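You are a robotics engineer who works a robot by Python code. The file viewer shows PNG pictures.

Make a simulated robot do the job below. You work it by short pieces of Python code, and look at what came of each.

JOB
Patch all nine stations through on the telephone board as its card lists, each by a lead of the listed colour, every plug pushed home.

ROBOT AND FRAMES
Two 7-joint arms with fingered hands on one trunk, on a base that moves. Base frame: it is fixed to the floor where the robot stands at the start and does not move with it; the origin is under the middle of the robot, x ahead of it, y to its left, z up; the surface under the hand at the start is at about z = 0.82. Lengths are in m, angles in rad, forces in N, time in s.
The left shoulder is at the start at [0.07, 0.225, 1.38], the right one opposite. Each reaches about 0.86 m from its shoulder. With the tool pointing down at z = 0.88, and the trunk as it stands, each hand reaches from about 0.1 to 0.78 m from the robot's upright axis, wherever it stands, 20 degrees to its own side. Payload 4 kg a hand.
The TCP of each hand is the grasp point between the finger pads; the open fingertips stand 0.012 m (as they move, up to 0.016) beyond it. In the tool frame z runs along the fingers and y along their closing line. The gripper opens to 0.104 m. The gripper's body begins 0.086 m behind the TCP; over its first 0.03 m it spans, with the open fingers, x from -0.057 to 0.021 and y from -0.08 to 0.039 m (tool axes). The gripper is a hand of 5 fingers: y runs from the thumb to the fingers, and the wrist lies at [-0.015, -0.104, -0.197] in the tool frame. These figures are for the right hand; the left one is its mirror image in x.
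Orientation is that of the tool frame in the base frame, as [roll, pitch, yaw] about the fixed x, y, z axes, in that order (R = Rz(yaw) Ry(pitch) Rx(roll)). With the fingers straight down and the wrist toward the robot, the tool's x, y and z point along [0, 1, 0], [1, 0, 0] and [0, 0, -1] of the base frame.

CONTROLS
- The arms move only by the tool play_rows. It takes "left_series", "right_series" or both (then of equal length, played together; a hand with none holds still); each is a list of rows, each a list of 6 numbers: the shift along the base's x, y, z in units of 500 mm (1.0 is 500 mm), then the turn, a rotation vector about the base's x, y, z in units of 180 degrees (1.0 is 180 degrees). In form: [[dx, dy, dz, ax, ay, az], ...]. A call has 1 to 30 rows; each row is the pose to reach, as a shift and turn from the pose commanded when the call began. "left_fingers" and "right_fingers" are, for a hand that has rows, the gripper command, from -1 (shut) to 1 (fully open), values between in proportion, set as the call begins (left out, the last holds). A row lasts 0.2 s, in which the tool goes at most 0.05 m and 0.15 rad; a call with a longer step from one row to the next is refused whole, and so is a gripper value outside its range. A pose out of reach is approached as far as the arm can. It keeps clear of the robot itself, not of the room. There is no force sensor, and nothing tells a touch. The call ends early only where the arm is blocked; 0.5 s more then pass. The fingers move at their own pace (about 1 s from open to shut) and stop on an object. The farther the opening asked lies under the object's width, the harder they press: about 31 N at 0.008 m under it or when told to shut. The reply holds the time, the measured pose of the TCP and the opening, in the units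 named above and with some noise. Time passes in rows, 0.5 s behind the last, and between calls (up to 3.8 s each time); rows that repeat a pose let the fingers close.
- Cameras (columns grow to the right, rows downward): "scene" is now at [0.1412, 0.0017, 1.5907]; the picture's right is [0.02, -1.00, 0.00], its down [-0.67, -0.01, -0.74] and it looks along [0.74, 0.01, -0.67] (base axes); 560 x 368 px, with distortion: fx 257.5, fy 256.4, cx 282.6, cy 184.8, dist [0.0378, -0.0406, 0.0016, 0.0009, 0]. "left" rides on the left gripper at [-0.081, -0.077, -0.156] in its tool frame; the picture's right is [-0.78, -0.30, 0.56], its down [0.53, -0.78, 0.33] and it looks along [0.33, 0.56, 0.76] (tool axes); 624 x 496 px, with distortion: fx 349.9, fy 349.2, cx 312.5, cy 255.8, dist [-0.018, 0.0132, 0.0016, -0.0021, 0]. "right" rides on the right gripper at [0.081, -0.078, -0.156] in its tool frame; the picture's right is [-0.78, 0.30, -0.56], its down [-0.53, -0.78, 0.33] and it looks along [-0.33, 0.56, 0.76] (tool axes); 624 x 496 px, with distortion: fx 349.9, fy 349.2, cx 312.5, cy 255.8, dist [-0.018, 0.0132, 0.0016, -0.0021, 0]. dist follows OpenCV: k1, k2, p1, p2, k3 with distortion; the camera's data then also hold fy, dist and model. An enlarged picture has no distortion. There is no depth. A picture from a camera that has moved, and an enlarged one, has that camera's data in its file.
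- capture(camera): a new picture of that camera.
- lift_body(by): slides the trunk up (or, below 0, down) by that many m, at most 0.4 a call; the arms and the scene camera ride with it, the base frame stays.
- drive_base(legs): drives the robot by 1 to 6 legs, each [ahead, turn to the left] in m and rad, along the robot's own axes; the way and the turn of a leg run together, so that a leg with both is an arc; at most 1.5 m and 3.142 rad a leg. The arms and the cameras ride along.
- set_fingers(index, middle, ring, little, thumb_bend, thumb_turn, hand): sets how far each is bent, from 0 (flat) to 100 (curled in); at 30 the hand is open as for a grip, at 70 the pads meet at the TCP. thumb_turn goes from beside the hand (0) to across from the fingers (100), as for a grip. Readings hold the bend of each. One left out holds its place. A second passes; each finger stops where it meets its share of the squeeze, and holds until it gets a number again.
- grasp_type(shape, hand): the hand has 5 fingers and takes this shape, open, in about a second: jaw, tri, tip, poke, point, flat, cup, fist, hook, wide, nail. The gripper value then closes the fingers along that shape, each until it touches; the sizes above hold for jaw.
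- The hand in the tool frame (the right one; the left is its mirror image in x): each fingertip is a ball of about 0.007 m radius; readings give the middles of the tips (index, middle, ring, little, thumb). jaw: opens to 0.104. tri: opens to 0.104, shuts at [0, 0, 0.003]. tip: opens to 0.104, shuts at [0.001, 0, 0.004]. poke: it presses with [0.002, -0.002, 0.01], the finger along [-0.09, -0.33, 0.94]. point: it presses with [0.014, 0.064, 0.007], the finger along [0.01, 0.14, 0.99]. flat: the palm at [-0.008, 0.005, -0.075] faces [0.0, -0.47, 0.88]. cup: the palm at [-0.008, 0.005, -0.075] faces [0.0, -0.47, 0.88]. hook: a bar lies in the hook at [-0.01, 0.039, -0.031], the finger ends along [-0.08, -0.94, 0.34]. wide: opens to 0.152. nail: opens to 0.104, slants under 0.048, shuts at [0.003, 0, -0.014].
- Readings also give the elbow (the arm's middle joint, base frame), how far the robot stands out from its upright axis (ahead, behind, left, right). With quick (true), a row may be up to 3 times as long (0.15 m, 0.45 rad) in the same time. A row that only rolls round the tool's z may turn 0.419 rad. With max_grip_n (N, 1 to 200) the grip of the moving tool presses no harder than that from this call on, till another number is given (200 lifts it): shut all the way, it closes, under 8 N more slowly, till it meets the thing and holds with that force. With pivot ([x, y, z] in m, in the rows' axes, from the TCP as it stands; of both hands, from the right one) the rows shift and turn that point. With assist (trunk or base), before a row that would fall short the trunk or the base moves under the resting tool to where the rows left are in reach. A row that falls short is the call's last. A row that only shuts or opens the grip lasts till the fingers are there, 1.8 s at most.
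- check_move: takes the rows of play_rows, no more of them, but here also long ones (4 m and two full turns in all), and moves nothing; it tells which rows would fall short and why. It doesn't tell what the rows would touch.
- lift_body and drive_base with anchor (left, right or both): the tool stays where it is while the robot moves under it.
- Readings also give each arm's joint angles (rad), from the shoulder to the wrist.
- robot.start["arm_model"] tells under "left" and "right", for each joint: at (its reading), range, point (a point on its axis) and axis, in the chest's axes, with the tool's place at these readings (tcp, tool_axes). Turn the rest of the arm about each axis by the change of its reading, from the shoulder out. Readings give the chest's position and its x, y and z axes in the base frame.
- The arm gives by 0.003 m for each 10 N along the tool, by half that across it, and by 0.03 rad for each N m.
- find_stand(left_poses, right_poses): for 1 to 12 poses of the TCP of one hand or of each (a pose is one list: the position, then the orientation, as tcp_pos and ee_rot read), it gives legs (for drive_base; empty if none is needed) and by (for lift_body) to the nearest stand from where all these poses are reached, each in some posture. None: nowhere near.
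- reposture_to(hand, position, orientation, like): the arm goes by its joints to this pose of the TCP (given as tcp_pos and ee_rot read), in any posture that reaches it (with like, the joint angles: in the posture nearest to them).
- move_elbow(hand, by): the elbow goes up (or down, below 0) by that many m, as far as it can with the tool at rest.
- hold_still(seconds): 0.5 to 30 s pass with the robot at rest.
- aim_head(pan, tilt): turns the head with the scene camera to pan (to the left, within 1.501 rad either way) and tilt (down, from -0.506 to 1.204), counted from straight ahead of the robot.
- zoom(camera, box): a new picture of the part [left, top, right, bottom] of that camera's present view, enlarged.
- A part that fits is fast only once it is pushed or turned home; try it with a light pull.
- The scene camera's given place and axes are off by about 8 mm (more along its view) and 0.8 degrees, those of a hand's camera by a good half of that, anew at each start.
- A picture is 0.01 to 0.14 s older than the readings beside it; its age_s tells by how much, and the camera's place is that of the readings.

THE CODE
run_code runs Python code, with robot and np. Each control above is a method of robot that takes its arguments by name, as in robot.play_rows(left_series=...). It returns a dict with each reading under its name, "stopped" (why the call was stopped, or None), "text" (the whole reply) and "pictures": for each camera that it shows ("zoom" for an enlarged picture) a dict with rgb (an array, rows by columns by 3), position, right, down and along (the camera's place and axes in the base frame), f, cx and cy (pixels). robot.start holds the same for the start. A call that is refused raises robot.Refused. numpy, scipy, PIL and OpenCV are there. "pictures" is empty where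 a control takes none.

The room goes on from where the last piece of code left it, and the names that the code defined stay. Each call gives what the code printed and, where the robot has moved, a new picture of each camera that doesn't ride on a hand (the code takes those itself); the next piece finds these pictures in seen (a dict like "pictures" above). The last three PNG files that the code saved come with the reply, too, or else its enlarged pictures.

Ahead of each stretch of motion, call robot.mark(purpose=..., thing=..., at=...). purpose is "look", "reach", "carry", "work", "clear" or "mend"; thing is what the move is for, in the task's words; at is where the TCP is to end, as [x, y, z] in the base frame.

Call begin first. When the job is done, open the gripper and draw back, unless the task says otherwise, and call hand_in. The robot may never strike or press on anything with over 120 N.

Request:
begin()

```text
The code runs in /workdir/runs/start0.
time_s: 0.0
left_tcp_pos: [0.4343, 0.3349, 0.9802]
left_ee_rot: [3.141, 0.0, 1.57]
left_grip_width: 0.1036
left_shape: jaw
left_bend: [30.0, 30.0, 30.0, 30.0, 30.0, 97.0]
left_fingertips: [[-0.0053, 0.0575, 0.0026], [0.0101, 0.0598, 0.0038], [0.0282, 0.06, 0.0004], [0.0432, 0.0569, -0.0188], [0.0002, -0.0596, 0.0014]]
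left_joint angles: [-0.216, 0.723, 0.002, 2.108, 0.49, -1.157, 0.377]
left_elbow: [0.0352, 0.4388, 1.1354]
right_tcp_pos: [0.4846, -0.1538, 0.9815]
right_ee_rot: [-3.141, -0.001, 1.572]
right_grip_width: 0.1037
right_shape: jaw
right_bend: [30.0, 30.0, 30.0, 30.0, 30.0, 97.0]
right_fingertips: [[0.0052, 0.0587, 0.0032], [-0.0106, 0.0594, 0.0035], [-0.0279, 0.0588, 0.0], [-0.0433, 0.0569, -0.019], [-0.0005, -0.0597, 0.0018]]
right_joint angles: [0.098, 0.222, -0.353, 2.023, -0.003, -1.435, 0.414]
right_elbow: [0.1199, -0.2893, 1.0587]
trunk travel left (down, up): [-0.875, 0.065]
robot x, y, heading: [0.0013, 0.0037, 0.002]
stands out: [0.56, 0.27, 0.521, 0.356]
chest position: [0.0008, 0.0002, 1.3801]
chest axes: [[1.0, 0.0, -0.0001], [0.0, 1.0, -0.0001], [0.0001, 0.0001, 1.0]]
head pan, tilt: [0.017, 0.74]
at 0 s; pictures: scene
```

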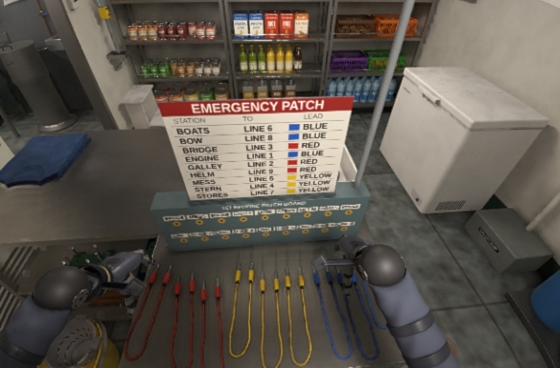

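```python
import numpy as np, cv2, json
from PIL import Image
print(robot.start.keys())
print(robot.start['arm_model'])
def sv(p,name):
    Image.fromarray(p['rgb']).save(name)
z=robot.zoom(camera='scene',box=[150,90,370,210]); print(z.keys()); p=z['pictures']['zoom']; print({k:v for k,v in p.items() if k!='rgb'},p['rgb'].shape); sv(p,'a.png')
z=robot.zoom(camera='scene',box=[145,185,375,265]); p=z['pictures']['zoom']; sv(p,'b.png')
z=robot.zoom(camera='scene',box=[115,245,400,368]); p=z['pictures']['zoom']; sv(p,'c.png')
```

```text
dict_keys(['stopped', 'text', 'time_s', 'left_tcp_pos', 'left_ee_rot', 'left_grip_width', 'left_shape', 'left_bend', 'left_fingertips', 'left_joint angles', 'left_elbow', 'right_tcp_pos', 'right_ee_rot', 'right_grip_width', 'right_shape', 'right_bend', 'right_fingertips', 'right_joint angles', 'right_elbow', 'trunk travel left (down, up)', 'robot x, y, heading', 'stands out', 'chest position', 'chest axes', 'head pan, tilt', 'pictures', 'arm_model'])
{'left': {'at': [-0.21694, 0.72239, 0.0014, 2.10766, 0.49044, -1.15646, 0.37734], 'range': [[-1.15192, 2.96706], [-0.40143, 2.56563], [-2.56563, 2.56563], [0.03491, 2.51327], [-2.86234, 2.86234], [-2.00713, 2.00713], [-3.00197, 3.00197]], 'point': [[0.0698, 0.1549, 0.0001], [0.0698, 0.2249, 0.0001], [0.0539, 0.2903, -0.0724], [0.0361, 0.4431, -0.2459], [0.1348, 0.421, -0.2418], [0.3291, 0.3499, -0.2016], [0.3622, 0.3499, -0.2455]], 'axis': [[0.0, -1.0, -0.0001], [0.9766, 0.0, -0.2151], [0.1614, -0.6613, 0.7326], [-0.1408, -0.7501, -0.6461], [-0.9219, 0.3373, -0.1907], [-0.2942, -0.9296, -0.2218], [-0.6019, 0.0, 0.7986]], 'slides': [False, False, False, False, False, False, False], 'tcp': [0.4336, 0.3349, -0.3989], 'tool_axes': [[0.0, 1.0, 0.0001], [1.0, 0.0, 0.0001], [0.0001, 0.0001, -1.0]]}, 'right':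 {'at': [0.09721, 0.22166, -0.35238, 2.02231, -0.00401, -1.43484, 0.41434], 'range': [[-1.15192, 2.96706], [-0.40143, 2.56563], [-2.56563, 2.56563], [0.03491, 2.51327], [-2.86234, 2.86234], [-2.00713, 2.00713], [-3.00197, 3.00197]], 'point': [[0.0698, -0.1551, 0.0001], [0.0698, -0.2251, 0.0001], [0.0792, -0.2469, -0.0961], [0.12, -0.2909, -0.32], [0.2098, -0.2524, -0.2939], [0.3797, -0.1683, -0.2017], [0.4128, -0.1683, -0.2456]], 'axis': [[0.0, -1.0, -0.0001], [-0.9953, 0.0, -0.0972], [0.0948, -0.2198, -0.9709], [0.3234, -0.9156, 0.2389], [0.8058, 0.3988, 0.4378], [0.3214, -0.9154, 0.2423], [0.602, 0.0, -0.7985]], 'slides': [False, False, False, False, False, False, False], 'tcp': [0.4842, -0.1533, -0.3989], 'tool_axes': [[0.0001, 1.0, 0.0001], [1.0, -0.0001, 0.0002], [0.0002, 0.0001, -1.0]]}}
dict_keys(['stopped', 'text', '2.56 times; it has an f, cx and cy of its own', 'pictures'])
{'position': array([0.1412, 0.0017, 1.5907]), 'right': array([ 1.720e-02, -9.999e-01,  1.000e-04]), 'down': array([-0.6741, -0.0117, -0.7386]), 'along': array([ 0.7385,  0.0126, -0.6742]), 'f': 658.8, 'cx': 337.3, 'cy': 273.5, 'age_s': 0.042} (369, 560, 3)
at 0 s; pictures: a.png, b.png, c.png
```

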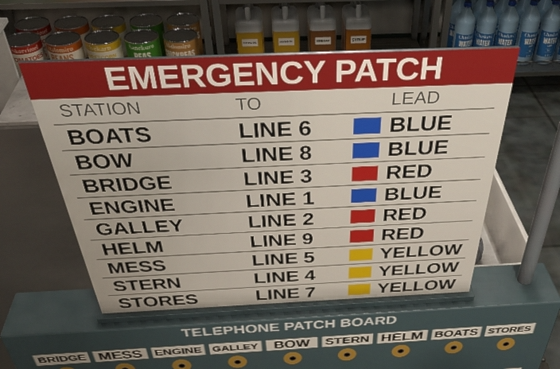

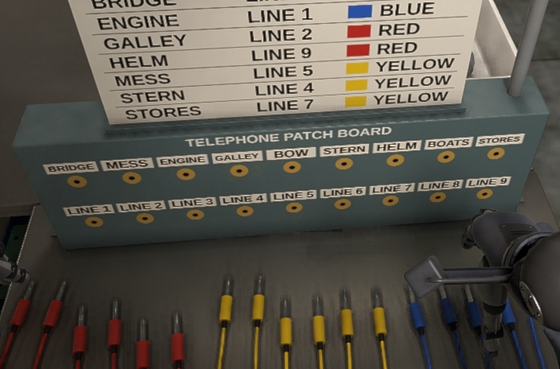

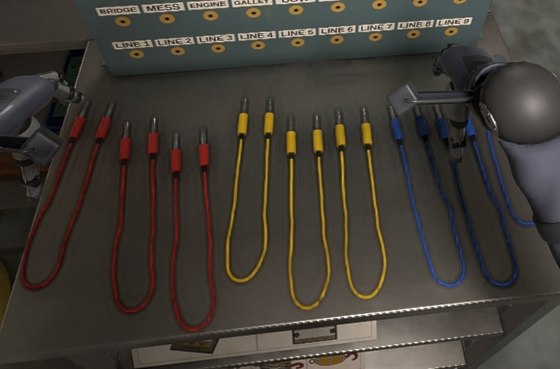

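```python
S0=robot.capture(camera='scene')['pictures']['scene']
L0=robot.capture(camera='left')['pictures']['left']
R0=robot.capture(camera='right')['pictures']['right']
for p in (S0,L0,R0): print({k:v for k,v in p.items() if k!='rgb'})
sv(L0,'a.png'); sv(R0,'b.png')
Image.fromarray(S0['rgb']).resize((1680,1104),Image.LANCZOS).save('c.png')
```

```text
{'position': array([0.1412, 0.0017, 1.5907]), 'right': array([ 1.720e-02, -9.999e-01,  1.000e-04]), 'down': array([-0.6741, -0.0117, -0.7386]), 'along': array([ 0.7385,  0.0126, -0.6742]), 'f': 257.5, 'cx': 282.6, 'cy': 184.8, 'fy': 256.4, 'dist': array([ 0.0378, -0.0406,  0.0016,  0.0009,  0.    ]), 'model': 'radial', 'age_s': 0.042}
{'position': array([0.3553, 0.2547, 1.1375]), 'right': array([-0.2966, -0.7759, -0.5568]), 'down': array([-0.7765,  0.5354, -0.3325]), 'along': array([ 0.5561,  0.3337, -0.7612]), 'f': 349.9, 'cx': 312.5, 'cy': 255.8, 'fy': 349.2, 'dist': array([-0.018 ,  0.0132,  0.0016, -0.0021,  0.    ]), 'model': 'radial', 'age_s': 0.05}
{'position': array([ 0.4062, -0.0705,  1.1352]), 'right': array([ 0.2959, -0.7757,  0.5576]), 'down': array([-0.7765, -0.5352, -0.3325]), 'along': array([ 0.5563, -0.3345, -0.7606]), 'f': 349.9, 'cx': 312.5, 'cy': 255.8, 'fy': 349.2, 'dist': array([-0.018 ,  0.0132,  0.0016, -0.0021,  0.    ]), 'model': 'radial', 'age_s': 0.035}
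at 0 s; pictures: a.png, b.png, c.png
```

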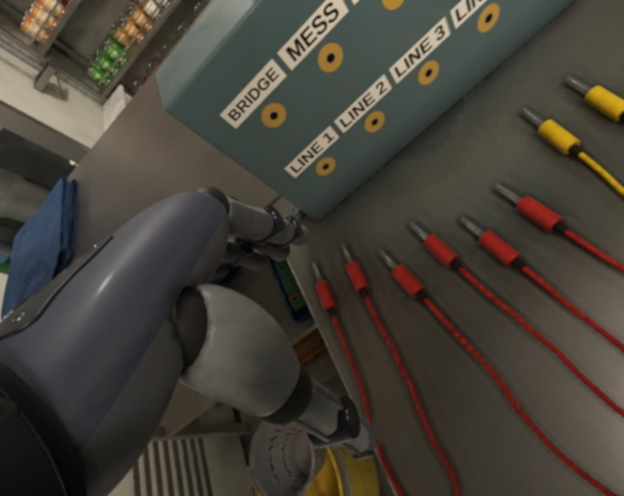

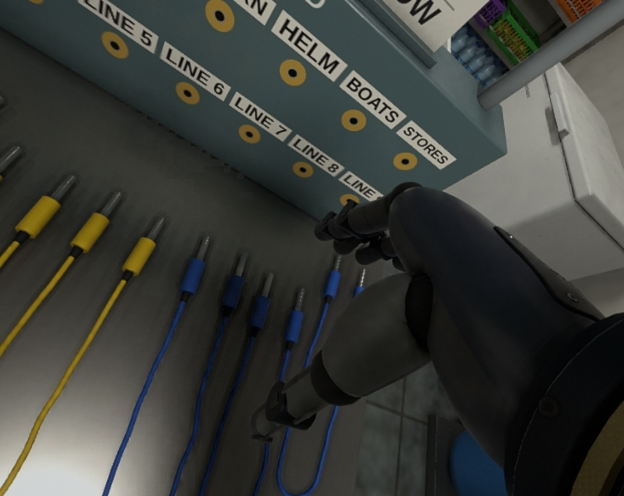

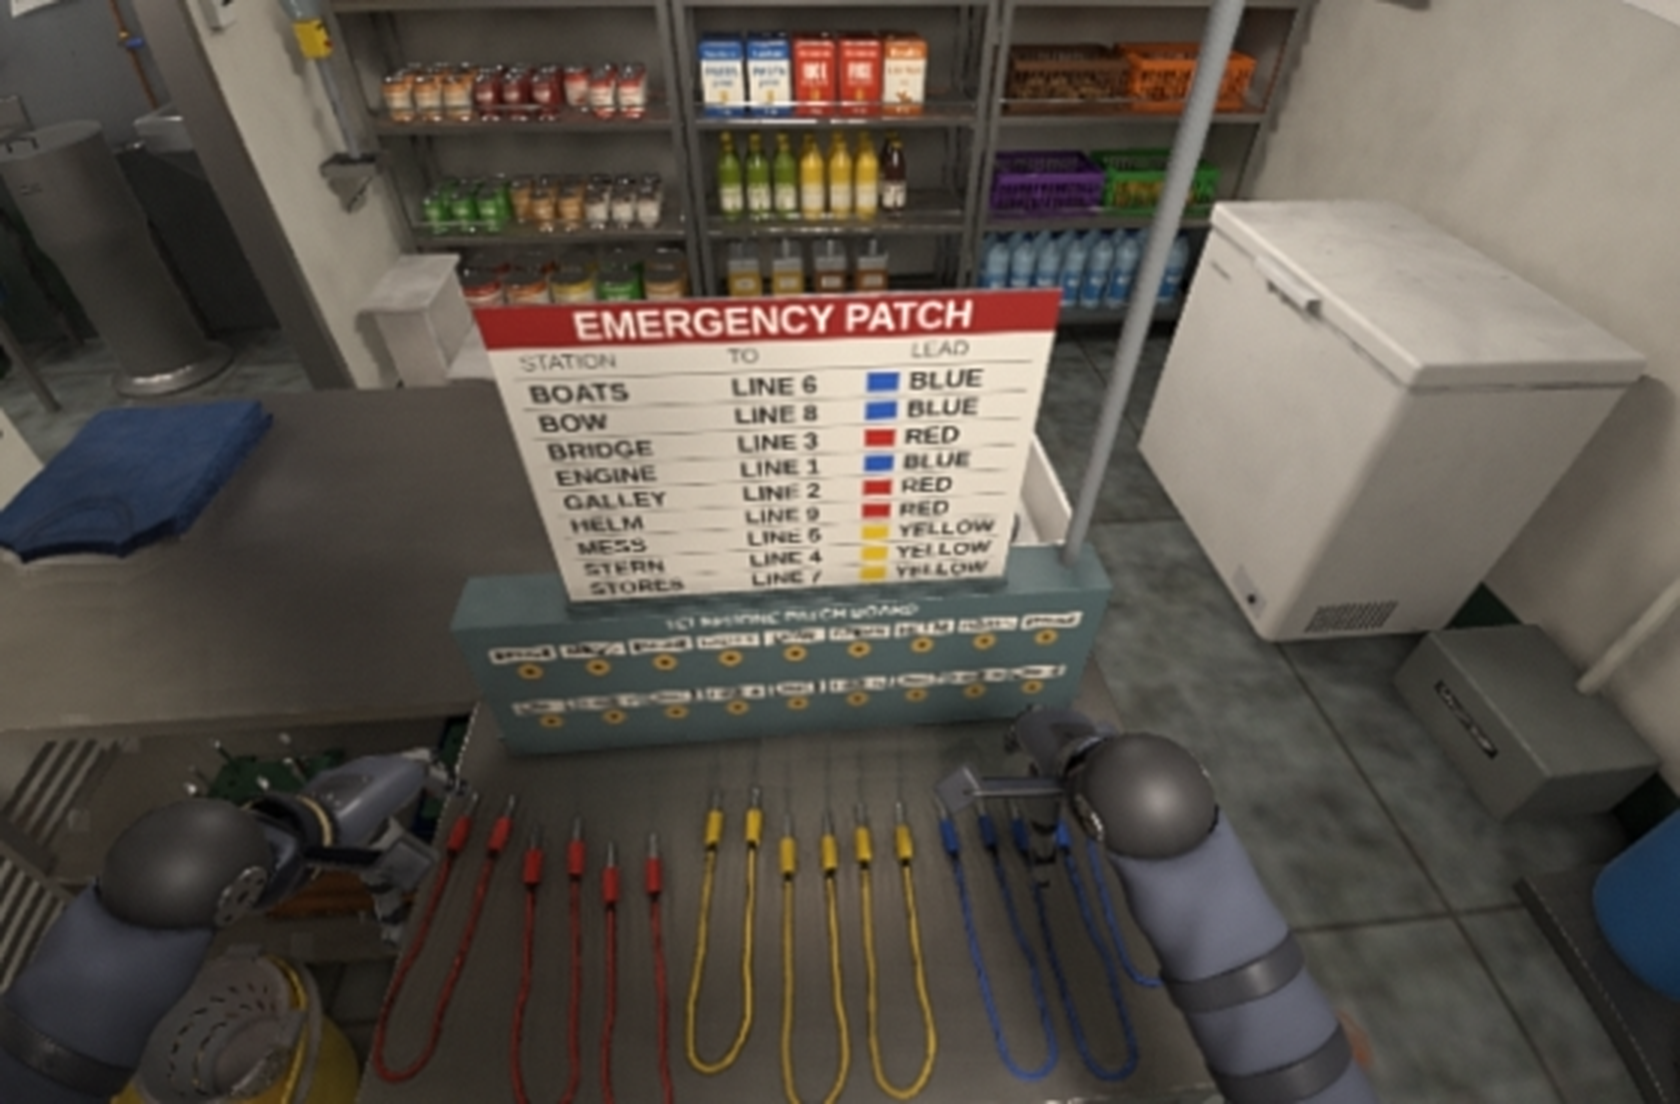

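```python
def zoom(cam,box):
    return robot.zoom(camera=cam,box=[float(b) for b in box])['pictures']['zoom']
def ray(p,u,v):
    if 'dist' in p and p.get('dist') is not None:
        K=np.array([[p['f'],0,p['cx']],[0,p.get('fy',p['f']),p['cy']],[0,0,1]])
        x,y=cv2.undistortPoints(np.array([[[u,v]]],float),K,np.array(p['dist'],float))[0,0]
    else:
        x,y=(u-p['cx'])/p['f'],(v-p['cy'])/p['f']
    d=x*p['right']+y*p['down']+p['along']
    return np.array(p['position']),d/np.linalg.norm(d)
def proj(p,P):
    P=np.atleast_2d(P)-p['position']
    c=np.stack([P@p['right'],P@p['down'],P@p['along']],1)
    K=np.array([[p['f'],0,p['cx']],[0,p.get('fy',p['f']),p['cy']],[0,0,1]])
    d=np.array(p['dist'],float) if p.get('dist') is not None else np.zeros(5)
    return cv2.projectPoints(c,np.zeros(3),np.zeros(3),K,d)[0][:,0]
def tri(rays):
    A=np.zeros((3,3));b=np.zeros(3)
    for o,d in rays:
        M=np.eye(3)-np.outer(d,d);A+=M;b+=M@o
    X=np.linalg.solve(A,b)
    return X,[float(np.linalg.norm(np.cross(X-o,d))) for o,d in rays]
def onz(r,z):
    o,d=r; return o+d*(z-o[2])/d[2]
ZS1=zoom('scene',[155,195,265,265]); ZS2=zoom('scene',[255,190,365,260])
ZS3=zoom('scene',[135,255,235,320])
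sv(ZS1,'a.png');sv(ZS2,'b.png');sv(ZS3,'c.png')
print(ZS1['rgb'].shape,{k:v for k,v in ZS1.items() if k!='rgb'})
```

```text
(369, 560, 3) {'position': array([0.1412, 0.0017, 1.5907]), 'right': array([ 1.720e-02, -9.999e-01,  1.000e-04]), 'down': array([-0.6741, -0.0117, -0.7386]), 'along': array([ 0.7385,  0.0126, -0.6742]), 'f': 1319.3, 'cx': 649.7, 'cy': -46.7, 'age_s': 0.042}
at 0 s; pictures: a.png, b.png, c.png
```

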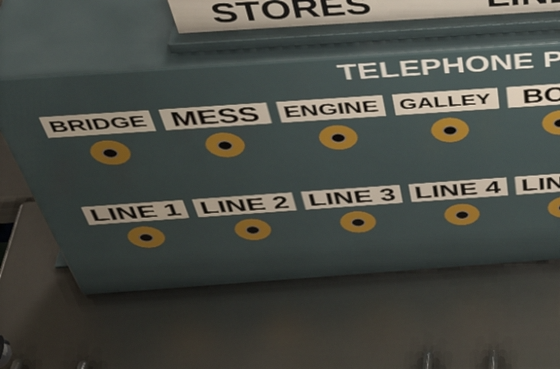

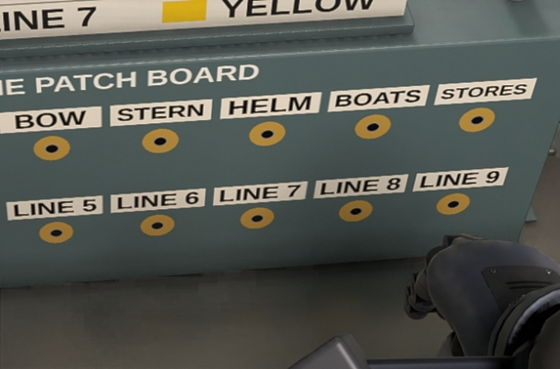

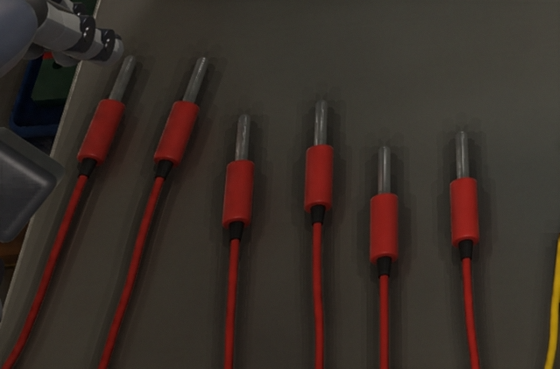

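```python
def rings(p,minarea=60):
    im=p['rgb'].astype(np.float32)
    r,g,b=im[...,0],im[...,1],im[...,2]
    hsv=cv2.cvtColor(p['rgb'],cv2.COLOR_RGB2HSV)
    m=((hsv[...,0]>10)&(hsv[...,0]<32)&(hsv[...,1]>90)&(hsv[...,2]>45)).astype(np.uint8)
    cs,h=cv2.findContours(m,cv2.RETR_CCOMP,cv2.CHAIN_APPROX_NONE)
    out=[]
    if h is None: return out
    for c,hh in zip(cs,h[0]):
        if hh[3]!=-1 or hh[2]==-1 or len(c)<12 or cv2.contourArea(c)<minarea: continue
        e=cv2.fitEllipse(c)
        ar=np.pi*e[1][0]*e[1][1]/4
        if abs(cv2.contourArea(c)/ar-1)>0.06: continue
        x,y,w,hgt=cv2.boundingRect(c)
        if x<=0 or y<=0 or x+w>=m.shape[1] or y+hgt>=m.shape[0]: continue
        # hole centroid
        mk=np.zeros_like(m); cv2.ellipse(mk,(e[0],(e[1][0]*.6,e[1][1]*.6),e[2]),1,-1)
        ringv=np.median(r[(mk>0)&(m>0)]) if ((mk>0)&(m>0)).any() else 100
        wv=np.clip(ringv*0.8-r,0,None)*mk
        ys,xs=np.mgrid[:m.shape[0],:m.shape[1]]
        hc=((wv*xs).sum()/wv.sum(),(wv*ys).sum()/wv.sum())
        out.append(dict(c=np.array(e[0]),ax=e[1],ang=e[2],hole=np.array(hc),cont=c[:,0].astype(float)))
    return out
ZL1=zoom('left',[240,0,520,200]); ZR1=zoom('right',[80,0,300,160]); ZR2=zoom('right',[230,50,440,220])
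for n,p in (('S1',ZS1),('S2',ZS2),('L1',ZL1),('R1',ZR1),('R2',ZR2)):
    print(n)
    for r_ in sorted(rings(p),key=lambda q:q['c'][0]): print('  ',r_['c'].round(1),r_['hole'].round(1),np.round(r_['ax'],1))
sv(ZL1,'a.png');sv(ZR1,'b.png');sv(ZR2,'c.png')
```

```text
S1
   [110.  152.1] [109.7 152.7] [24.  40.7]
   [145.8 236.6] [145.6 237.2] [21.  37.1]
   [224.6 144.4] [224.6 145.1] [24.3 39.3]
   [252.3 229. ] [252.3 229.6] [20.8 36.2]
   [337.9 136.9] [337.8 137.5] [24.1 38. ]
   [357.6 221.4] [357.6 222. ] [21.2 35.3]
   [449.5 129.4] [449.6 130. ] [24.  37.2]
   [461.5 213.9] [461.7 214.6] [20.6 35. ]
S2
   [ 51.3 147.8] [ 51.4 148.4] [23.8 36.1]
   [ 55.7 232. ] [ 55.9 232.6] [20.5 33.7]
   [157.  224.7] [156.9 225.3] [20.7 33.7]
   [160.  140.4] [159.8 141. ] [23.5 36.2]
   [256.6 217.6] [256.8 218.1] [20.4 33.5]
   [266.8 133.3] [266.9 133.8] [23.3 36.1]
   [355.2 210.5] [355.4 211. ] [20.2 33.6]
   [372.4 126.2] [372.5 126.8] [22.8 35.8]
   [452.6 203.5] [452.9 204. ] [19.7 33.8]
   [476.5 119.4] [476.8 119.8] [22.1 36.4]
L1
   [ 74.  264.1] [ 74.4 265.4] [52.4 57.7]
   [188.7 377.9] [189.1 378.9] [36.  47.6]
   [200.  134.5] [200.6 135.7] [53.4 67.8]
   [297.5 278.1] [298. 279.] [37.3 53. ]
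   [418.2 167.3] [418.8 168.3] [37.7 61.2]
   [552.9  43.7] [553.7  44.6] [38.  72.1]
R1
   [ 98.1 136.8] [ 97.7 138.6] [51.  93.6]
   [304.3 274.9] [303.8 276. ] [48.9 77.2]
   [395.4  51.8] [394.8  53.6] [ 71.9 102.4]
   [479.7 392.2] [479.3 393.4] [46.1 65.1]
R2
   [ 62.9 247. ] [ 62.5 248.2] [46.9 66.4]
   [188.1  67.4] [187.6  69. ] [70.  82.1]
   [217.2 350.3] [217.  351.5] [42.5 59.1]
   [364.2 207.1] [363.8 208.5] [62.  71.3]
   [513.4 325.4] [513.2 326.8] [51.  68.2]
at 0 s; pictures: a.png, b.png, c.png
```

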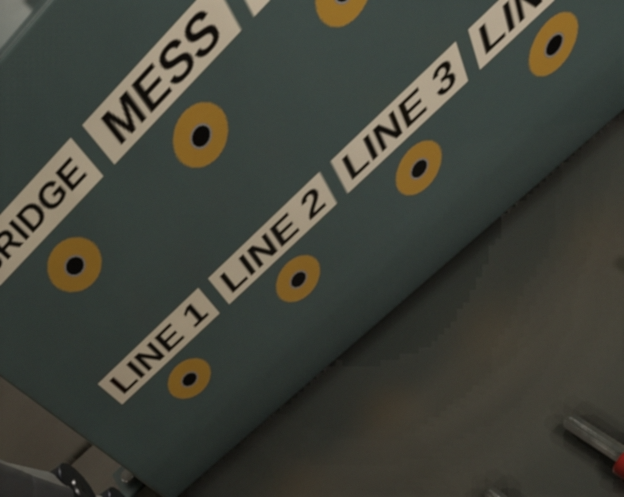

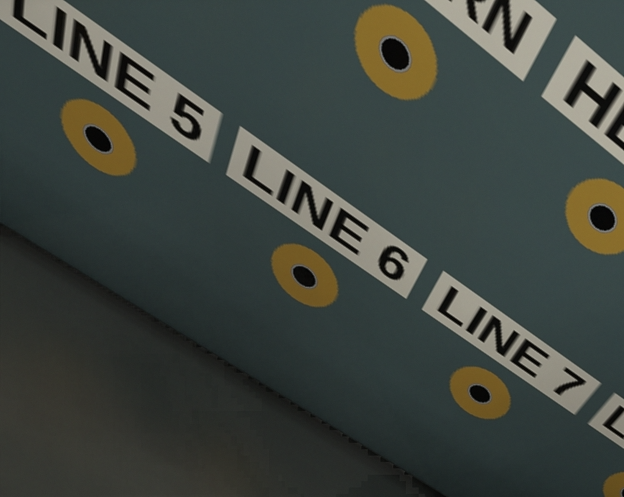

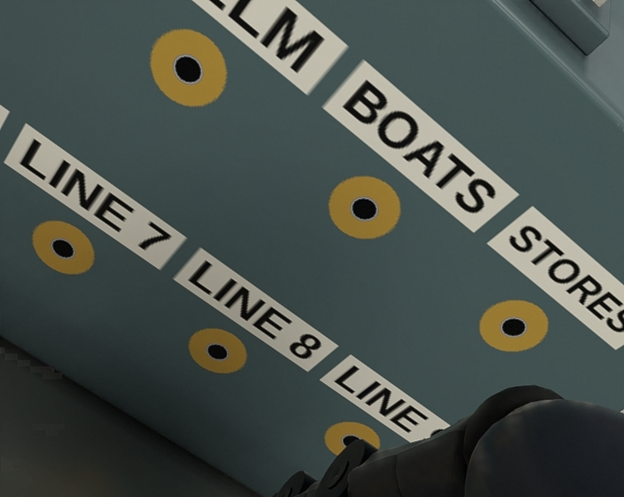

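```python
obs=[] # (cam, pic, key, uv)
def add(cam,p,keys):
    rs=sorted(rings(p),key=lambda q:q['c'][0])
    assert len(rs)==len(keys)
    for r_,k in zip(rs,keys): obs.append((cam,p,k,r_['hole']))
add('scene',ZS1,[('T',1),('B',1),('T',2),('B',2),('T',3),('B',3),('T',4),('B',4)])
add('scene',ZS2,[('T',5),('B',5),('B',6),('T',6),('B',7),('T',7),('B',8),('T',8),('B',9),('T',9)])
add('left',ZL1,[('T',1),('B',1),('T',2),('B',2),('B',3),('B',4)])
add('right',ZR1,[('B',5),('B',6),('T',6),('B',7)])
add('right',ZR2,[('B',7),('T',7),('B',8),('T',8),('T',9)])
for row in 'TB':
  for i in range(1,10):
    rr=[(c,ray(p,*uv)) for c,p,k,uv in obs if k==(row,i)]
    if len(set(c for c,_ in rr))>1:
        X,e=tri([r for _,r in rr]); print(row,i,X.round(4),np.round(e,4),[c for c,_ in rr])
```

```text
T 1 [0.6338 0.3244 0.9689] [0.0088 0.0088] ['scene', 'left']
T 2 [0.6355 0.2569 0.9734] [0.0083 0.0083] ['scene', 'left']
T 6 [ 6.992e-01 -7.000e-04  9.396e-01] [0.0004 0.0004] ['scene', 'right']
T 7 [ 0.7083 -0.0719  0.9383] [0.0012 0.0012] ['scene', 'right']
T 8 [ 0.7108 -0.142   0.9426] [0.0027 0.0027] ['scene', 'right']
T 9 [ 0.7107 -0.2091  0.9489] [0.0035 0.0035] ['scene', 'right']
B 1 [0.6231 0.3202 0.8956] [0.009 0.009] ['scene', 'left']
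B 2 [0.6278 0.2555 0.8979] [0.0082 0.0082] ['scene', 'left']
B 3 [0.6356 0.1917 0.897 ] [0.0076 0.0076] ['scene', 'left']
B 4 [0.6438 0.1275 0.8954] [0.0071 0.0071] ['scene', 'left']
B 5 [0.6925 0.071  0.8465] [0.0022 0.0022] ['scene', 'right']
B 6 [0.7086 0.0009 0.8371] [0.001 0.001] ['scene', 'right']
B 7 [ 0.7247 -0.0728  0.8279] [0.0014 0.0007 0.0007] ['scene', 'right', 'right']
B 8 [ 0.7212 -0.1439  0.8403] [0.0034 0.0034] ['scene', 'right']
at 0 s; pictures: none, as the robot has not moved
```

```python
A=zoom('left',[480,160,584,243]); B=zoom('right',[0,165,104,248]); C=zoom('right',[170,220,290,345])
sv(A,'a.png');sv(B,'b.png');sv(C,'c.png')
print({k:v for k,v in A.items() if k!='rgb'})
print({k:v for k,v in B.items() if k!='rgb'})
```

```text
{'position': array([0.3553, 0.2547, 1.1375]), 'right': array([-0.2966, -0.7759, -0.5568]), 'down': array([-0.7765,  0.5354, -0.3325]), 'along': array([ 0.5561,  0.3337, -0.7612]), 'f': 2055.0, 'cx': -990.2, 'cy': 572.6, 'age_s': 0.05}
{'position': array([ 0.4062, -0.0705,  1.1352]), 'right': array([ 0.2959, -0.7757,  0.5576]), 'down': array([-0.7765, -0.5352, -0.3325]), 'along': array([ 0.5563, -0.3345, -0.7606]), 'f': 2076.0, 'cx': 1858.8, 'cy': 544.3, 'age_s': 0.035}
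at 0 s; pictures: a.png, b.png, c.png
```

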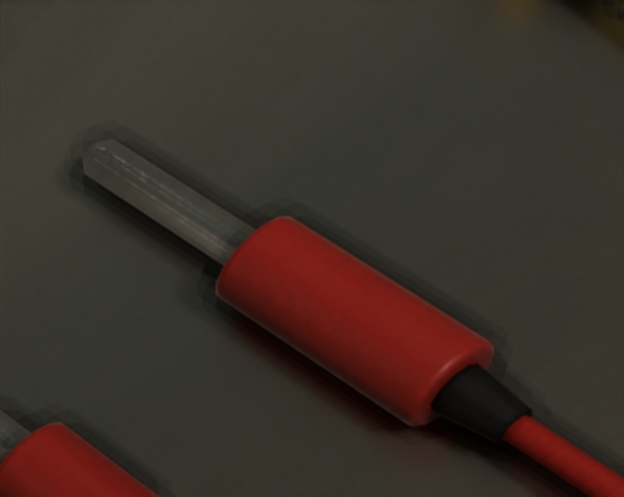

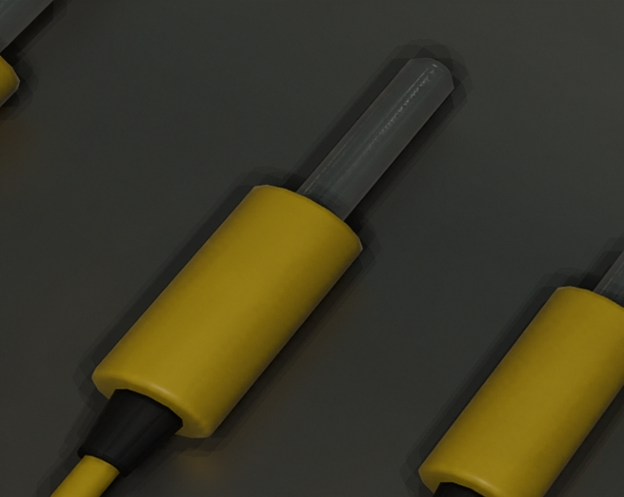

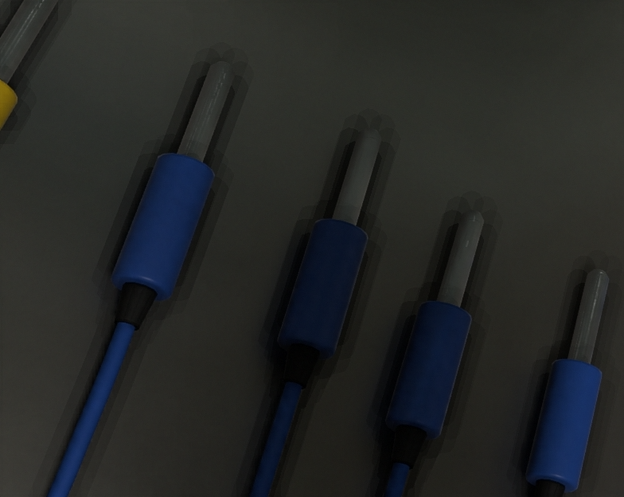

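```python
from scipy.spatial.transform import Rotation as Rot
from scipy.optimize import least_squares
def cmask(rgb,col):
    im=rgb.astype(np.float32); r,g,b=im[...,0],im[...,1],im[...,2]
    s=r+g+b+12
    if col=='red': return ((r-np.maximum(g,b))/s>0.22)
    if col=='yellow': return ((np.minimum(r,g*1.25)-b)/s>0.25)&(g>0.6*r)
    if col=='blue': return ((b-r)/s>0.2)
def bodies(p,z=0.829):
    out=[]
    for col in ('red','yellow','blue'):
        m=cmask(p['rgb'],col).astype(np.uint8)
        m=cv2.morphologyEx(m,cv2.MORPH_CLOSE,np.ones((3,3),np.uint8))
        n,lab,st,cen=cv2.connectedComponentsWithStats(m)
        for i in range(1,n):
            x,y,w,h,a=st[i]
            if a<80 or x<=0 or y<=0 or x+w>=m.shape[1] or y+h>=m.shape[0]: continue
            P=onz(ray(p,*cen[i]),z); dist=(P-p['position'])@p['along']
            ar=a*(dist/p['f'])**2
            if 4.0e-4<ar<11e-4 and max(w,h)*dist/p['f']<0.06:
                out.append(dict(col=col,uv=cen[i],P=P,ar=ar,mask=(lab==i)))
    return sorted(out,key=lambda q:-q['P'][1])
ZS4=zoom('scene',[222,255,322,320]); ZS5=zoom('scene',[290,255,390,320])
ZL2=zoom('left',[300,200,460,330]); ZL3=zoom('left',[440,160,600,290]); ZL4=zoom('left',[500,60,624,170])
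ZR3=zoom('right',[0,160,180,305]); ZR4=zoom('right',[170,220,380,370])
pb=[]
for cam,p in (('scene',ZS3),('scene',ZS4),('scene',ZS5),('left',ZL2),('left',ZL3),('left',ZL4),('right',ZR3),('right',ZR4)):
    print(cam)
    for b in bodies(p):
        print('   ',b['col'],b['uv'].round(1),b['P'].round(4),round(b['ar']*1e6)); pb.append((cam,p,b))
sv(ZS4,'a.png');sv(ZS5,'b.png');sv(ZR4,'c.png')
```

```text
scene
    blue [ 32.8 108.8] [0.5487 0.4567 0.829 ] 634
    red [101.7 131.3] [0.536  0.4126 0.829 ] 540
    red [176.7 132.8] [0.5359 0.3705 0.829 ] 527
    red [238.3 193.1] [0.5021 0.3252 0.829 ] 521
    red [318.5 177.4] [0.5116 0.2844 0.829 ] 508
    red [383.5 227. ] [0.485  0.2425 0.829 ] 518
    red [464.  211.1] [0.4943 0.2015 0.829 ] 504
scene
    yellow [ 88.7 120.1] [0.5467 0.1496 0.829 ] 511
    yellow [163.4 118.4] [0.5484 0.1077 0.829 ] 501
    yellow [226.8 173.1] [0.5171 0.0697 0.829 ] 509
    yellow [303.3 168.2] [0.5206 0.028  0.829 ] 510
    yellow [367.2 153.2] [ 0.5298 -0.007   0.829 ] 505
    yellow [442.3 149.2] [ 0.5329 -0.0486  0.829 ] 507
    blue [528.6 136.3] [ 0.5412 -0.0969  0.829 ] 445
scene
    yellow [ 61.9 149.9] [ 0.5328 -0.0485  0.829 ] 508
    blue [148.3 137. ] [ 0.5412 -0.0967  0.829 ] 444
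    blue [219.9 126.4] [ 0.5482 -0.1372  0.829 ] 415
    blue [280.9 133.9] [ 0.5443 -0.1707  0.829 ] 414
left
    red [104.1 364.4] [0.5271 0.3921 0.829 ] 430
    red [222.1 290.3] [0.527  0.3512 0.829 ] 429
    red [415.  307.2] [0.4939 0.3076 0.829 ] 449
    red [541.  191.8] [0.5031 0.2676 0.829 ] 457
left
    red [230.7 338.8] [0.4764 0.2269 0.829 ] 519
    red [381.9 208.3] [0.4851 0.1873 0.829 ] 592
left
    yellow [292.7 351.4] [0.5362 0.1366 0.829 ] 632
right
    yellow [136.  193.7] [0.5151 0.0178 0.829 ] 541
    yellow [312.5 247.3] [ 0.5244 -0.0158  0.829 ] 490
    yellow [479.2 328.8] [ 0.5272 -0.0557  0.829 ] 459
right
    blue [ 67.4 193. ] [ 0.5352 -0.1022  0.829 ] 426
    blue [266.  299.8] [ 0.5376 -0.1741  0.829 ] 403
    blue [367.2 342. ] [ 0.5429 -0.2138  0.829 ] 416
at 0 s; pictures: a.png, b.png, c.png
```

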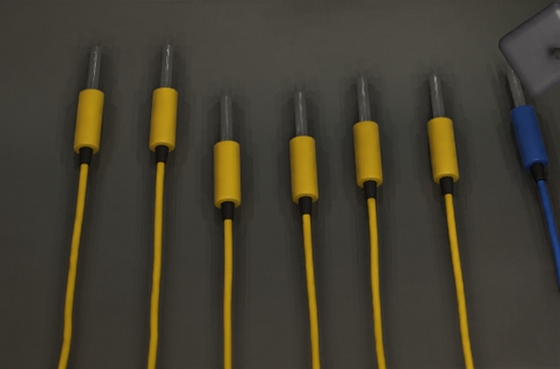

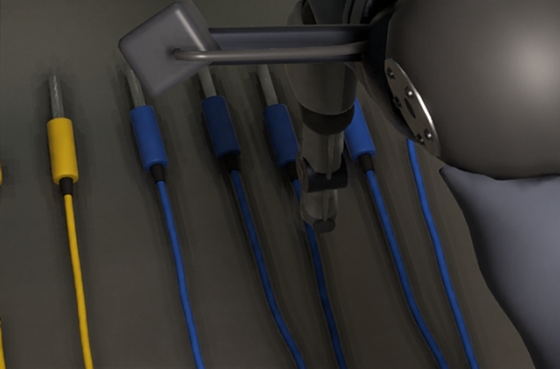

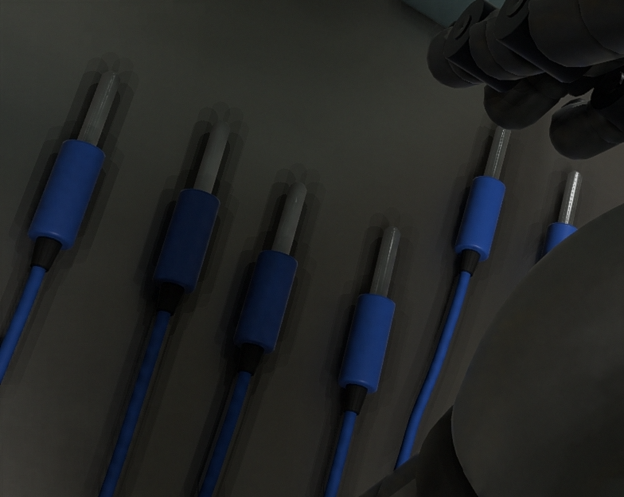

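```python
nom={'r1':0.40,'r2':0.36,'r3':0.316,'r4':0.276,'r5':0.235,'r6':0.194,'y1':0.143,'y2':0.103,'y3':0.065,'y4':0.023,'y5':-0.011,'y6':-0.052,'b1':-0.1,'b2':-0.14,'b3':-0.172,'b4':-0.213}
pobs=[]
for cam,p,b in pb:
    k=min(nom,key=lambda k:abs(nom[k]-b['P'][1]))
    if k[0]==b['col'][0] and k not in('b3',) : pobs.append((cam,p,k,b['uv']))
CAMS=['scene','left','right']
def corr(p,e):
    q=dict(p); M=np.stack([p['right'],p['down'],p['along']],1)
    U,_,Vt=np.linalg.svd(M); M=U@Vt
    M2=M@Rot.from_rotvec(e[3:6]).as_matrix()
    q['position']=p['position']+M@e[:3]; q['right'],q['down'],q['along']=M2.T
    return q
def jackpos(bp,row,i):
    x,y,z,yaw,pitch,h,tilt=bp
    t=np.array([np.sin(yaw),-np.cos(yaw),0]); n=np.array([np.cos(yaw),np.sin(yaw),0])
    up=np.array([0,0,1.])*np.cos(tilt)+n*np.sin(tilt)
    return np.array([x,y,z])+t*pitch*(i-5)+(up*h if row=='T' else 0)
pk=sorted(set(k for _,_,k,_ in pobs))
def unpack(x):
    return {c:x[6*i:6*i+6] for i,c in enumerate(CAMS)},x[18:25],x[25],{k:x[26+2*i:28+2*i] for i,k in enumerate(pk)}
def res(x,tp=0.05):
    E,bp,zp,PP=unpack(x); r=[]
    for c,p,k,uv in obs: r+=list((proj(corr(p,E[c]),jackpos(bp,*k))[0]-uv)/0.4)
    for c,p,k,uv in pobs: r+=list((proj(corr(p,E[c]),np.r_[PP[k],zp])[0]-uv)/1.5)
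    r+=list(E['scene'][:3]/0.006)+list(E['scene'][3:]/0.010)
    for c in('left','right'): r+=list(E[c][:3]/0.003)+list(E[c][3:]/0.006)
    r.append(bp[6]/tp)
    return np.array(r)
x0=np.r_[np.zeros(18),0.67,0.07,0.88,0.08,0.066,0.07,0,0.829,np.ravel([[0.52,nom[k]] for k in pk])]
sol=least_squares(res,x0,x_scale=1e-3)
E,bp,zp,PP=unpack(sol.x)
cov=np.linalg.inv(sol.jac.T@sol.jac); sd=np.sqrt(np.diag(cov))
np.set_printoptions(precision=4,suppress=True,linewidth=160)
print(sol.cost,len(sol.fun)); print(E); print(bp,sd[18:26],zp); print(PP)
print(sol.fun.round(1))
```

```text
10.147638183610683 141
{'scene': array([-0.0015,  0.0028,  0.007 , -0.0074,  0.0114, -0.0062]), 'left': array([-0.0015,  0.0008,  0.0045, -0.0023, -0.0043, -0.0014]), 'right': array([ 0.0043,  0.0027, -0.004 ,  0.0031, -0.0013,  0.0003])}
[ 0.6631  0.0571  0.8762  0.1096  0.0666  0.0859 -0.0042] [0.0036 0.0023 0.0036 0.0038 0.0006 0.0008 0.0048 0.004 ] 0.8221292216015428
{'b1': array([ 0.5377, -0.106 ]), 'b2': array([ 0.5448, -0.1466]), 'b4': array([ 0.5458, -0.2216]), 'r1': array([0.5317, 0.3989]), 'r2': array([0.5317, 0.3574]), 'r3': array([0.4982, 0.313 ]), 'r4': array([0.5076, 0.2725]), 'r5': array([0.4808, 0.2311]), 'r6': array([0.4898, 0.191 ]), 'y1': array([0.5416, 0.1398]), 'y2': array([0.5445, 0.0976]), 'y3': array([0.5135, 0.06  ]), 'y4': array([0.5167, 0.0186]), 'y5': array([ 0.5263, -0.0162]), 'y6': array([ 0.5293, -0.0578])}
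[ 0.3 -0.2  0.3  0.2  0.1 -0.1  0.1  0.1 -0.  -0.  -0.1  0.1 -0.3 -0.  -0.4  0.1  0.  -0.5 -0.1 -0.5  0.1 -0.1  0.2 -0.1 -0.1 -0.2  0.  -0.   0.  -0.1  0.1
  0.1 -0.1  0.1 -0.   0.2 -0.2  0.4 -0.3 -0.2  0.4  0.  -0.1 -0.   0.2  0.   0.3  0.2  0.1 -0.3 -0.4  0.1 -0.1  0.  -0.3 -0.1 -0.   0.2  0.2  0.2 -0.  -0.1
  0.2  0.   0.1 -0.1  0.2 -0.2  0.2 -0.2  0.3 -0.   0.4  0.   0.3  0.8 -0.3  1.1 -0.9  1.1  0.   0.   0.  -0.  -0.2  0.4 -0.3 -0.  -0.2  0.1 -0.3  0.1 -0.1
 -0.  -0.1  0.1  0.  -0.  -0.   0.1 -0.   0.2 -0.1  0.1 -0.1  0.1 -0.3 -0.2 -0.2 -0.5 -0.1 -0.6  0.1 -0.1  0.1  0.1  0.1  0.   0.2 -0.   0.  -0.  -0.2  0.5
  1.2 -0.7  1.1 -0.6 -0.5  0.3  1.5 -0.4 -0.7 -0.2  1.4  0.9 -1.3  0.5 -0.2  0.1 -0.1]
at 0 s; pictures: none, as the robot has not moved
```

```python
AM=robot.start['arm_model']
def fk(hand,q,chest=np.array([0.0008,0.0002,1.3801])):
    m=AM[hand]; T=np.eye(4); pts=[]
    for i in range(7):
        a=np.array(m['axis'][i]);a/=np.linalg.norm(a);p=np.array(m['point'][i])
        pts.append(T[:3,:3]@p+T[:3,3]+chest)
        R=Rot.from_rotvec(a*(q[i]-m['at'][i])).as_matrix()
        J=np.eye(4);J[:3,:3]=R;J[:3,3]=p-R@p;T=T@J
    return T[:3,:3]@np.array(m['tcp'])+T[:3,3]+chest, T[:3,:3]@np.array(m['tool_axes']).T, pts
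def ik(hand,P,R,dz=0,q0=None):
    m=AM[hand]; lo,hi=np.array(m['range']).T; q0=np.array(m['at']) if q0 is None else np.array(q0)
    ch=np.array([0.0008,0.0002,1.3801+dz])
    def f(q):
        p,r,_=fk(hand,q,ch); return np.r_[(p-P)*100,Rot.from_matrix(r@R.T).as_rotvec()*30,(q-q0)*0.02]
    s=least_squares(f,np.clip(q0,lo+.06,hi-.06),bounds=(lo+.05,hi-.05),max_nfev=80)
    p,r,pts=fk(hand,s.x,ch)
    return s.x,np.linalg.norm(p-P),pts
def toolR(hand,yaw,th,roll=0.,pitch=0.):
    # plug axis a (yaw), hand tilted th forward about the closing line, rolled outward about the plug axis
    a=np.array([np.cos(yaw),np.sin(yaw),0]); up=np.array([0,0,1.])
    z=a*np.sin(th)-up*np.cos(th); f=a*np.cos(th)+up*np.sin(th)
    x=f if hand=='right' else -f
    R=np.stack([x,np.cross(z,x),z],1)
    s=1 if hand=='right' else -1
    return Rot.from_rotvec(np.cross(a,up)*pitch).as_matrix()@Rot.from_rotvec(a*roll*s).as_matrix()@R
th=np.radians(30); n=np.array([np.cos(bp[3]),np.sin(bp[3]),0])
for dz in (0,-0.12,-0.2):
  print('dz',dz)
  for hand,js,ps in (('left',[1,3,4,5,6,7],['r1','r6','y1','y4','b1','b2']),('right',[4,5,6,7,9],['r6','y2','y4','y6','b4'])):
    for i in js:
        q,e,pts=ik(hand,jackpos(bp,'B',i)-n*0.02,toolR(hand,bp[3],th),dz); print(' ',hand,'B',i,round(e,3),q.round(2),pts[3].round(2))
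    for k in ps:
        q,e,pts=ik(hand,np.r_[PP[k],zp],toolR(hand,0.05,th),dz); print(' ',hand,k,round(e,3),q.round(2),pts[3].round(2))
```

```text
dz 0
  left B 1 0.0 [ 0.36 -0.02 -0.05  1.14 -0.77 -1.22  2.08] [0.21 0.22 1.08]
  left B 3 0.0 [ 0.51 -0.09 -0.42  0.92 -0.69 -1.41  2.39] [0.25 0.19 1.1 ]
  left B 4 0.0 [ 0.64 -0.21 -0.54  0.67 -0.65 -1.43  2.54] [0.28 0.15 1.13]
  left B 5 0.006 [ 0.94 -0.35 -1.56  0.21  0.38 -1.33  2.84] [0.32 0.09 1.2 ]
  left B 6 0.034 [ 0.95 -0.35 -1.57  0.35  0.38 -1.4   2.89] [0.32 0.09 1.2 ]
  left B 7 0.066 [ 0.95 -0.35 -1.57  0.47  0.38 -1.43  2.92] [0.32 0.09 1.21]
  left r1 0.0 [ 0.11  0.05  0.13  1.3  -0.7  -0.98  1.95] [0.13 0.25 1.05]
  left r6 0.0 [ 0.05 -0.05 -0.39  1.35 -0.85 -1.37  2.35] [0.1  0.2  1.05]
  left y1 0.0 [ 0.27 -0.13 -0.49  1.06 -0.8  -1.4   2.47] [0.17 0.17 1.07]
  left y4 0.0 [ 0.38 -0.33 -0.7   0.76 -0.77 -1.51  2.71] [0.2  0.11 1.1 ]
  left b1 0.05 [ 0.67 -0.35 -1.36  0.64 -0.03 -1.55  2.95] [0.26 0.09 1.14]
  left b2 0.073 [ 0.68 -0.35 -1.39  0.68  0.01 -1.54  2.95] [0.26 0.09 1.15]
  right B 4 0.059 [ 0.91 -0.35 -1.57  0.56  0.26 -1.39  2.83] [ 0.31 -0.09  1.19]
  right B 5 0.03 [ 0.92 -0.35 -1.57  0.44  0.28 -1.34  2.79] [ 0.31 -0.09  1.2 ]
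  right B 6 0.006 [ 0.93 -0.35 -1.57  0.28  0.29 -1.25  2.74] [ 0.31 -0.09  1.2 ]
  right B 7 0.0 [ 0.67 -0.26 -0.54  0.59 -0.69 -1.26  2.43] [ 0.28 -0.13  1.14]
  right B 9 0.0 [ 0.53 -0.15 -0.12  0.87 -0.85 -1.09  2.09] [ 0.25 -0.17  1.11]
  right r6 0.077 [ 0.6  -0.35 -1.45  0.81 -0.06 -1.59  2.95] [ 0.24 -0.09  1.13]
  right y2 0.039 [ 0.71 -0.35 -1.5   0.6   0.08 -1.49  2.95] [ 0.27 -0.09  1.15]
  right y4 0.0 [ 0.44 -0.35 -0.87  0.67 -0.65 -1.49  2.74] [ 0.21 -0.1   1.11]
  right y6 0.0 [ 0.28 -0.25 -0.57  0.96 -0.88 -1.4   2.51] [ 0.17 -0.13  1.08]
  right b4 0.0 [ 0.13 -0.13 -0.14  1.25 -0.92 -1.12  2.14] [ 0.13 -0.18  1.06]
dz -0.12
  left B 1 0.0 [ 0.39  0.03 -0.1   1.5  -0.67 -1.53  1.85] [0.21 0.23 0.96]
  left B 3 0.0 [ 0.5  -0.1  -0.36  1.31 -0.72 -1.68  2.09] [0.25 0.18 0.98]
  left B 4 0.0 [ 0.58 -0.23 -0.4   1.14 -0.78 -1.69  2.19] [0.26 0.14 1.  ]
  left B 5 0.0 [ 0.71 -0.32 -0.52  0.89 -0.69 -1.71  2.37] [0.29 0.11 1.04]
  left B 6 0.003 [ 1.14 -0.35 -1.57  0.49  0.51 -1.65  2.82] [0.35 0.09 1.13]
  left B 7 0.038 [ 1.14 -0.35 -1.57  0.6   0.52 -1.66  2.87] [0.35 0.09 1.13]
  left r1 0.0 [ 0.11 -0.04  0.23  1.7  -0.64 -1.23  1.59] [0.13 0.22 0.93]
  left r6 0.0 [ 0.02 -0.09 -0.37  1.75 -0.87 -1.6   2.04] [0.1  0.19 0.93]
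  left y1 0.0 [ 0.22 -0.15 -0.44  1.5  -0.85 -1.64  2.15] [0.16 0.17 0.95]
  left y4 0.0 [ 0.28 -0.33 -0.64  1.27 -0.9  -1.77  2.36] [0.17 0.11 0.97]
  left b1 0.022 [ 0.85 -0.35 -1.44  0.84  0.18 -1.85  2.95] [0.3  0.09 1.06]
  left b2 0.047 [ 0.87 -0.35 -1.45  0.87  0.2  -1.82  2.95] [0.3  0.09 1.07]
  right B 4 0.032 [ 1.11 -0.35 -1.57  0.72  0.43 -1.63  2.78] [ 0.34 -0.09  1.12]
  right B 5 0.0 [ 1.1  -0.35 -1.53  0.59  0.39 -1.6   2.72] [ 0.34 -0.09  1.12]
  right B 6 0.0 [ 0.69 -0.34 -0.57  0.91 -0.68 -1.6   2.24] [ 0.28 -0.11  1.03]
  right B 7 0.0 [ 0.59 -0.26 -0.42  1.1  -0.75 -1.54  2.08] [ 0.26 -0.13  1.01]
  right B 9 0.0 [ 0.51 -0.2  -0.06  1.27 -0.82 -1.34  1.76] [ 0.25 -0.16  0.99]
  right r6 0.056 [ 0.78 -0.35 -1.49  1.03  0.13 -1.87  2.95] [ 0.28 -0.09  1.05]
  right y2 0.009 [ 0.91 -0.35 -1.57  0.81  0.3  -1.78  2.94] [ 0.31 -0.09  1.08]
  right y4 0.0 [ 0.31 -0.34 -0.72  1.21 -0.85 -1.74  2.36] [ 0.18 -0.1   0.97]
  right y6 0.0 [ 0.21 -0.27 -0.54  1.41 -0.93 -1.63  2.17] [ 0.15 -0.13  0.96]
  right b4 0.0 [ 0.11 -0.13 -0.19  1.65 -0.82 -1.41  1.86] [ 0.13 -0.18  0.94]
dz -0.2
  left B 1 0.0 [ 0.48  0.03 -0.09  1.64 -0.67 -1.71  1.7 ] [0.24 0.23 0.9 ]
  left B 3 0.0 [ 0.58 -0.12 -0.34  1.46 -0.74 -1.84  1.94] [0.27 0.18 0.92]
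  left B 4 0.0 [ 0.64 -0.23 -0.4   1.3  -0.78 -1.85  2.04] [0.28 0.14 0.94]
  left B 5 0.0 [ 0.75 -0.33 -0.5   1.07 -0.72 -1.87  2.2 ] [0.3  0.11 0.97]
  left B 6 0.0 [ 1.02 -0.35 -0.89  0.73 -0.21 -1.89  2.53] [0.34 0.1  1.03]
  left B 7 0.027 [ 1.29 -0.35 -1.57  0.66  0.64 -1.79  2.84] [0.36 0.09 1.1 ]
  left r1 0.0 [ 0.17  0.06  0.15  1.88 -0.56 -1.49  1.53] [0.14 0.25 0.86]
  left r6 0.0 [ 0.09 -0.12 -0.38  1.94 -0.9  -1.78  1.85] [0.12 0.18 0.86]
  left y1 0.0 [ 0.26 -0.2  -0.42  1.68 -0.9  -1.79  1.95] [0.17 0.15 0.87]
  left y4 0.0 [ 0.32 -0.35 -0.65  1.46 -0.94 -1.93  2.17] [0.18 0.1  0.9 ]
  left b1 0.013 [ 1.03 -0.35 -1.49  0.92  0.39 -1.96  2.95] [0.33 0.09 1.03]
  left b2 0.036 [ 1.02 -0.35 -1.47  0.97  0.36 -1.96  2.95] [0.33 0.09 1.02]
  right B 4 0.022 [ 1.26 -0.35 -1.57  0.8   0.56 -1.76  2.76] [ 0.36 -0.09  1.09]
  right B 5 0.0 [ 0.97 -0.35 -0.95  0.84 -0.22 -1.83  2.41] [ 0.33 -0.1   1.02]
  right B 6 0.0 [ 0.73 -0.35 -0.53  1.09 -0.7  -1.76  2.08] [ 0.29 -0.1   0.96]
  right B 7 0.0 [ 0.65 -0.29 -0.39  1.26 -0.77 -1.7   1.92] [ 0.28 -0.12  0.94]
  right B 9 0.0 [ 0.59 -0.13 -0.17  1.42 -0.7  -1.58  1.68] [ 0.27 -0.18  0.92]
  right r6 0.046 [ 0.96 -0.35 -1.51  1.11  0.33 -1.96  2.95] [ 0.32 -0.09  1.01]
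  right y2 0.0 [ 1.06 -0.34 -1.55  0.96  0.42 -1.96  2.93] [ 0.34 -0.1   1.03]
  right y4 0.0 [ 0.37 -0.35 -0.74  1.41 -0.86 -1.93  2.2 ] [ 0.19 -0.1   0.9 ]
  right y6 0.0 [ 0.25 -0.31 -0.54  1.6  -0.97 -1.78  1.98] [ 0.16 -0.11  0.88]
  right b4 0.0 [ 0.18 -0.15 -0.2   1.84 -0.82 -1.59  1.68] [ 0.15 -0.17  0.86]
at 0 s; pictures: none, as the robot has not moved
```

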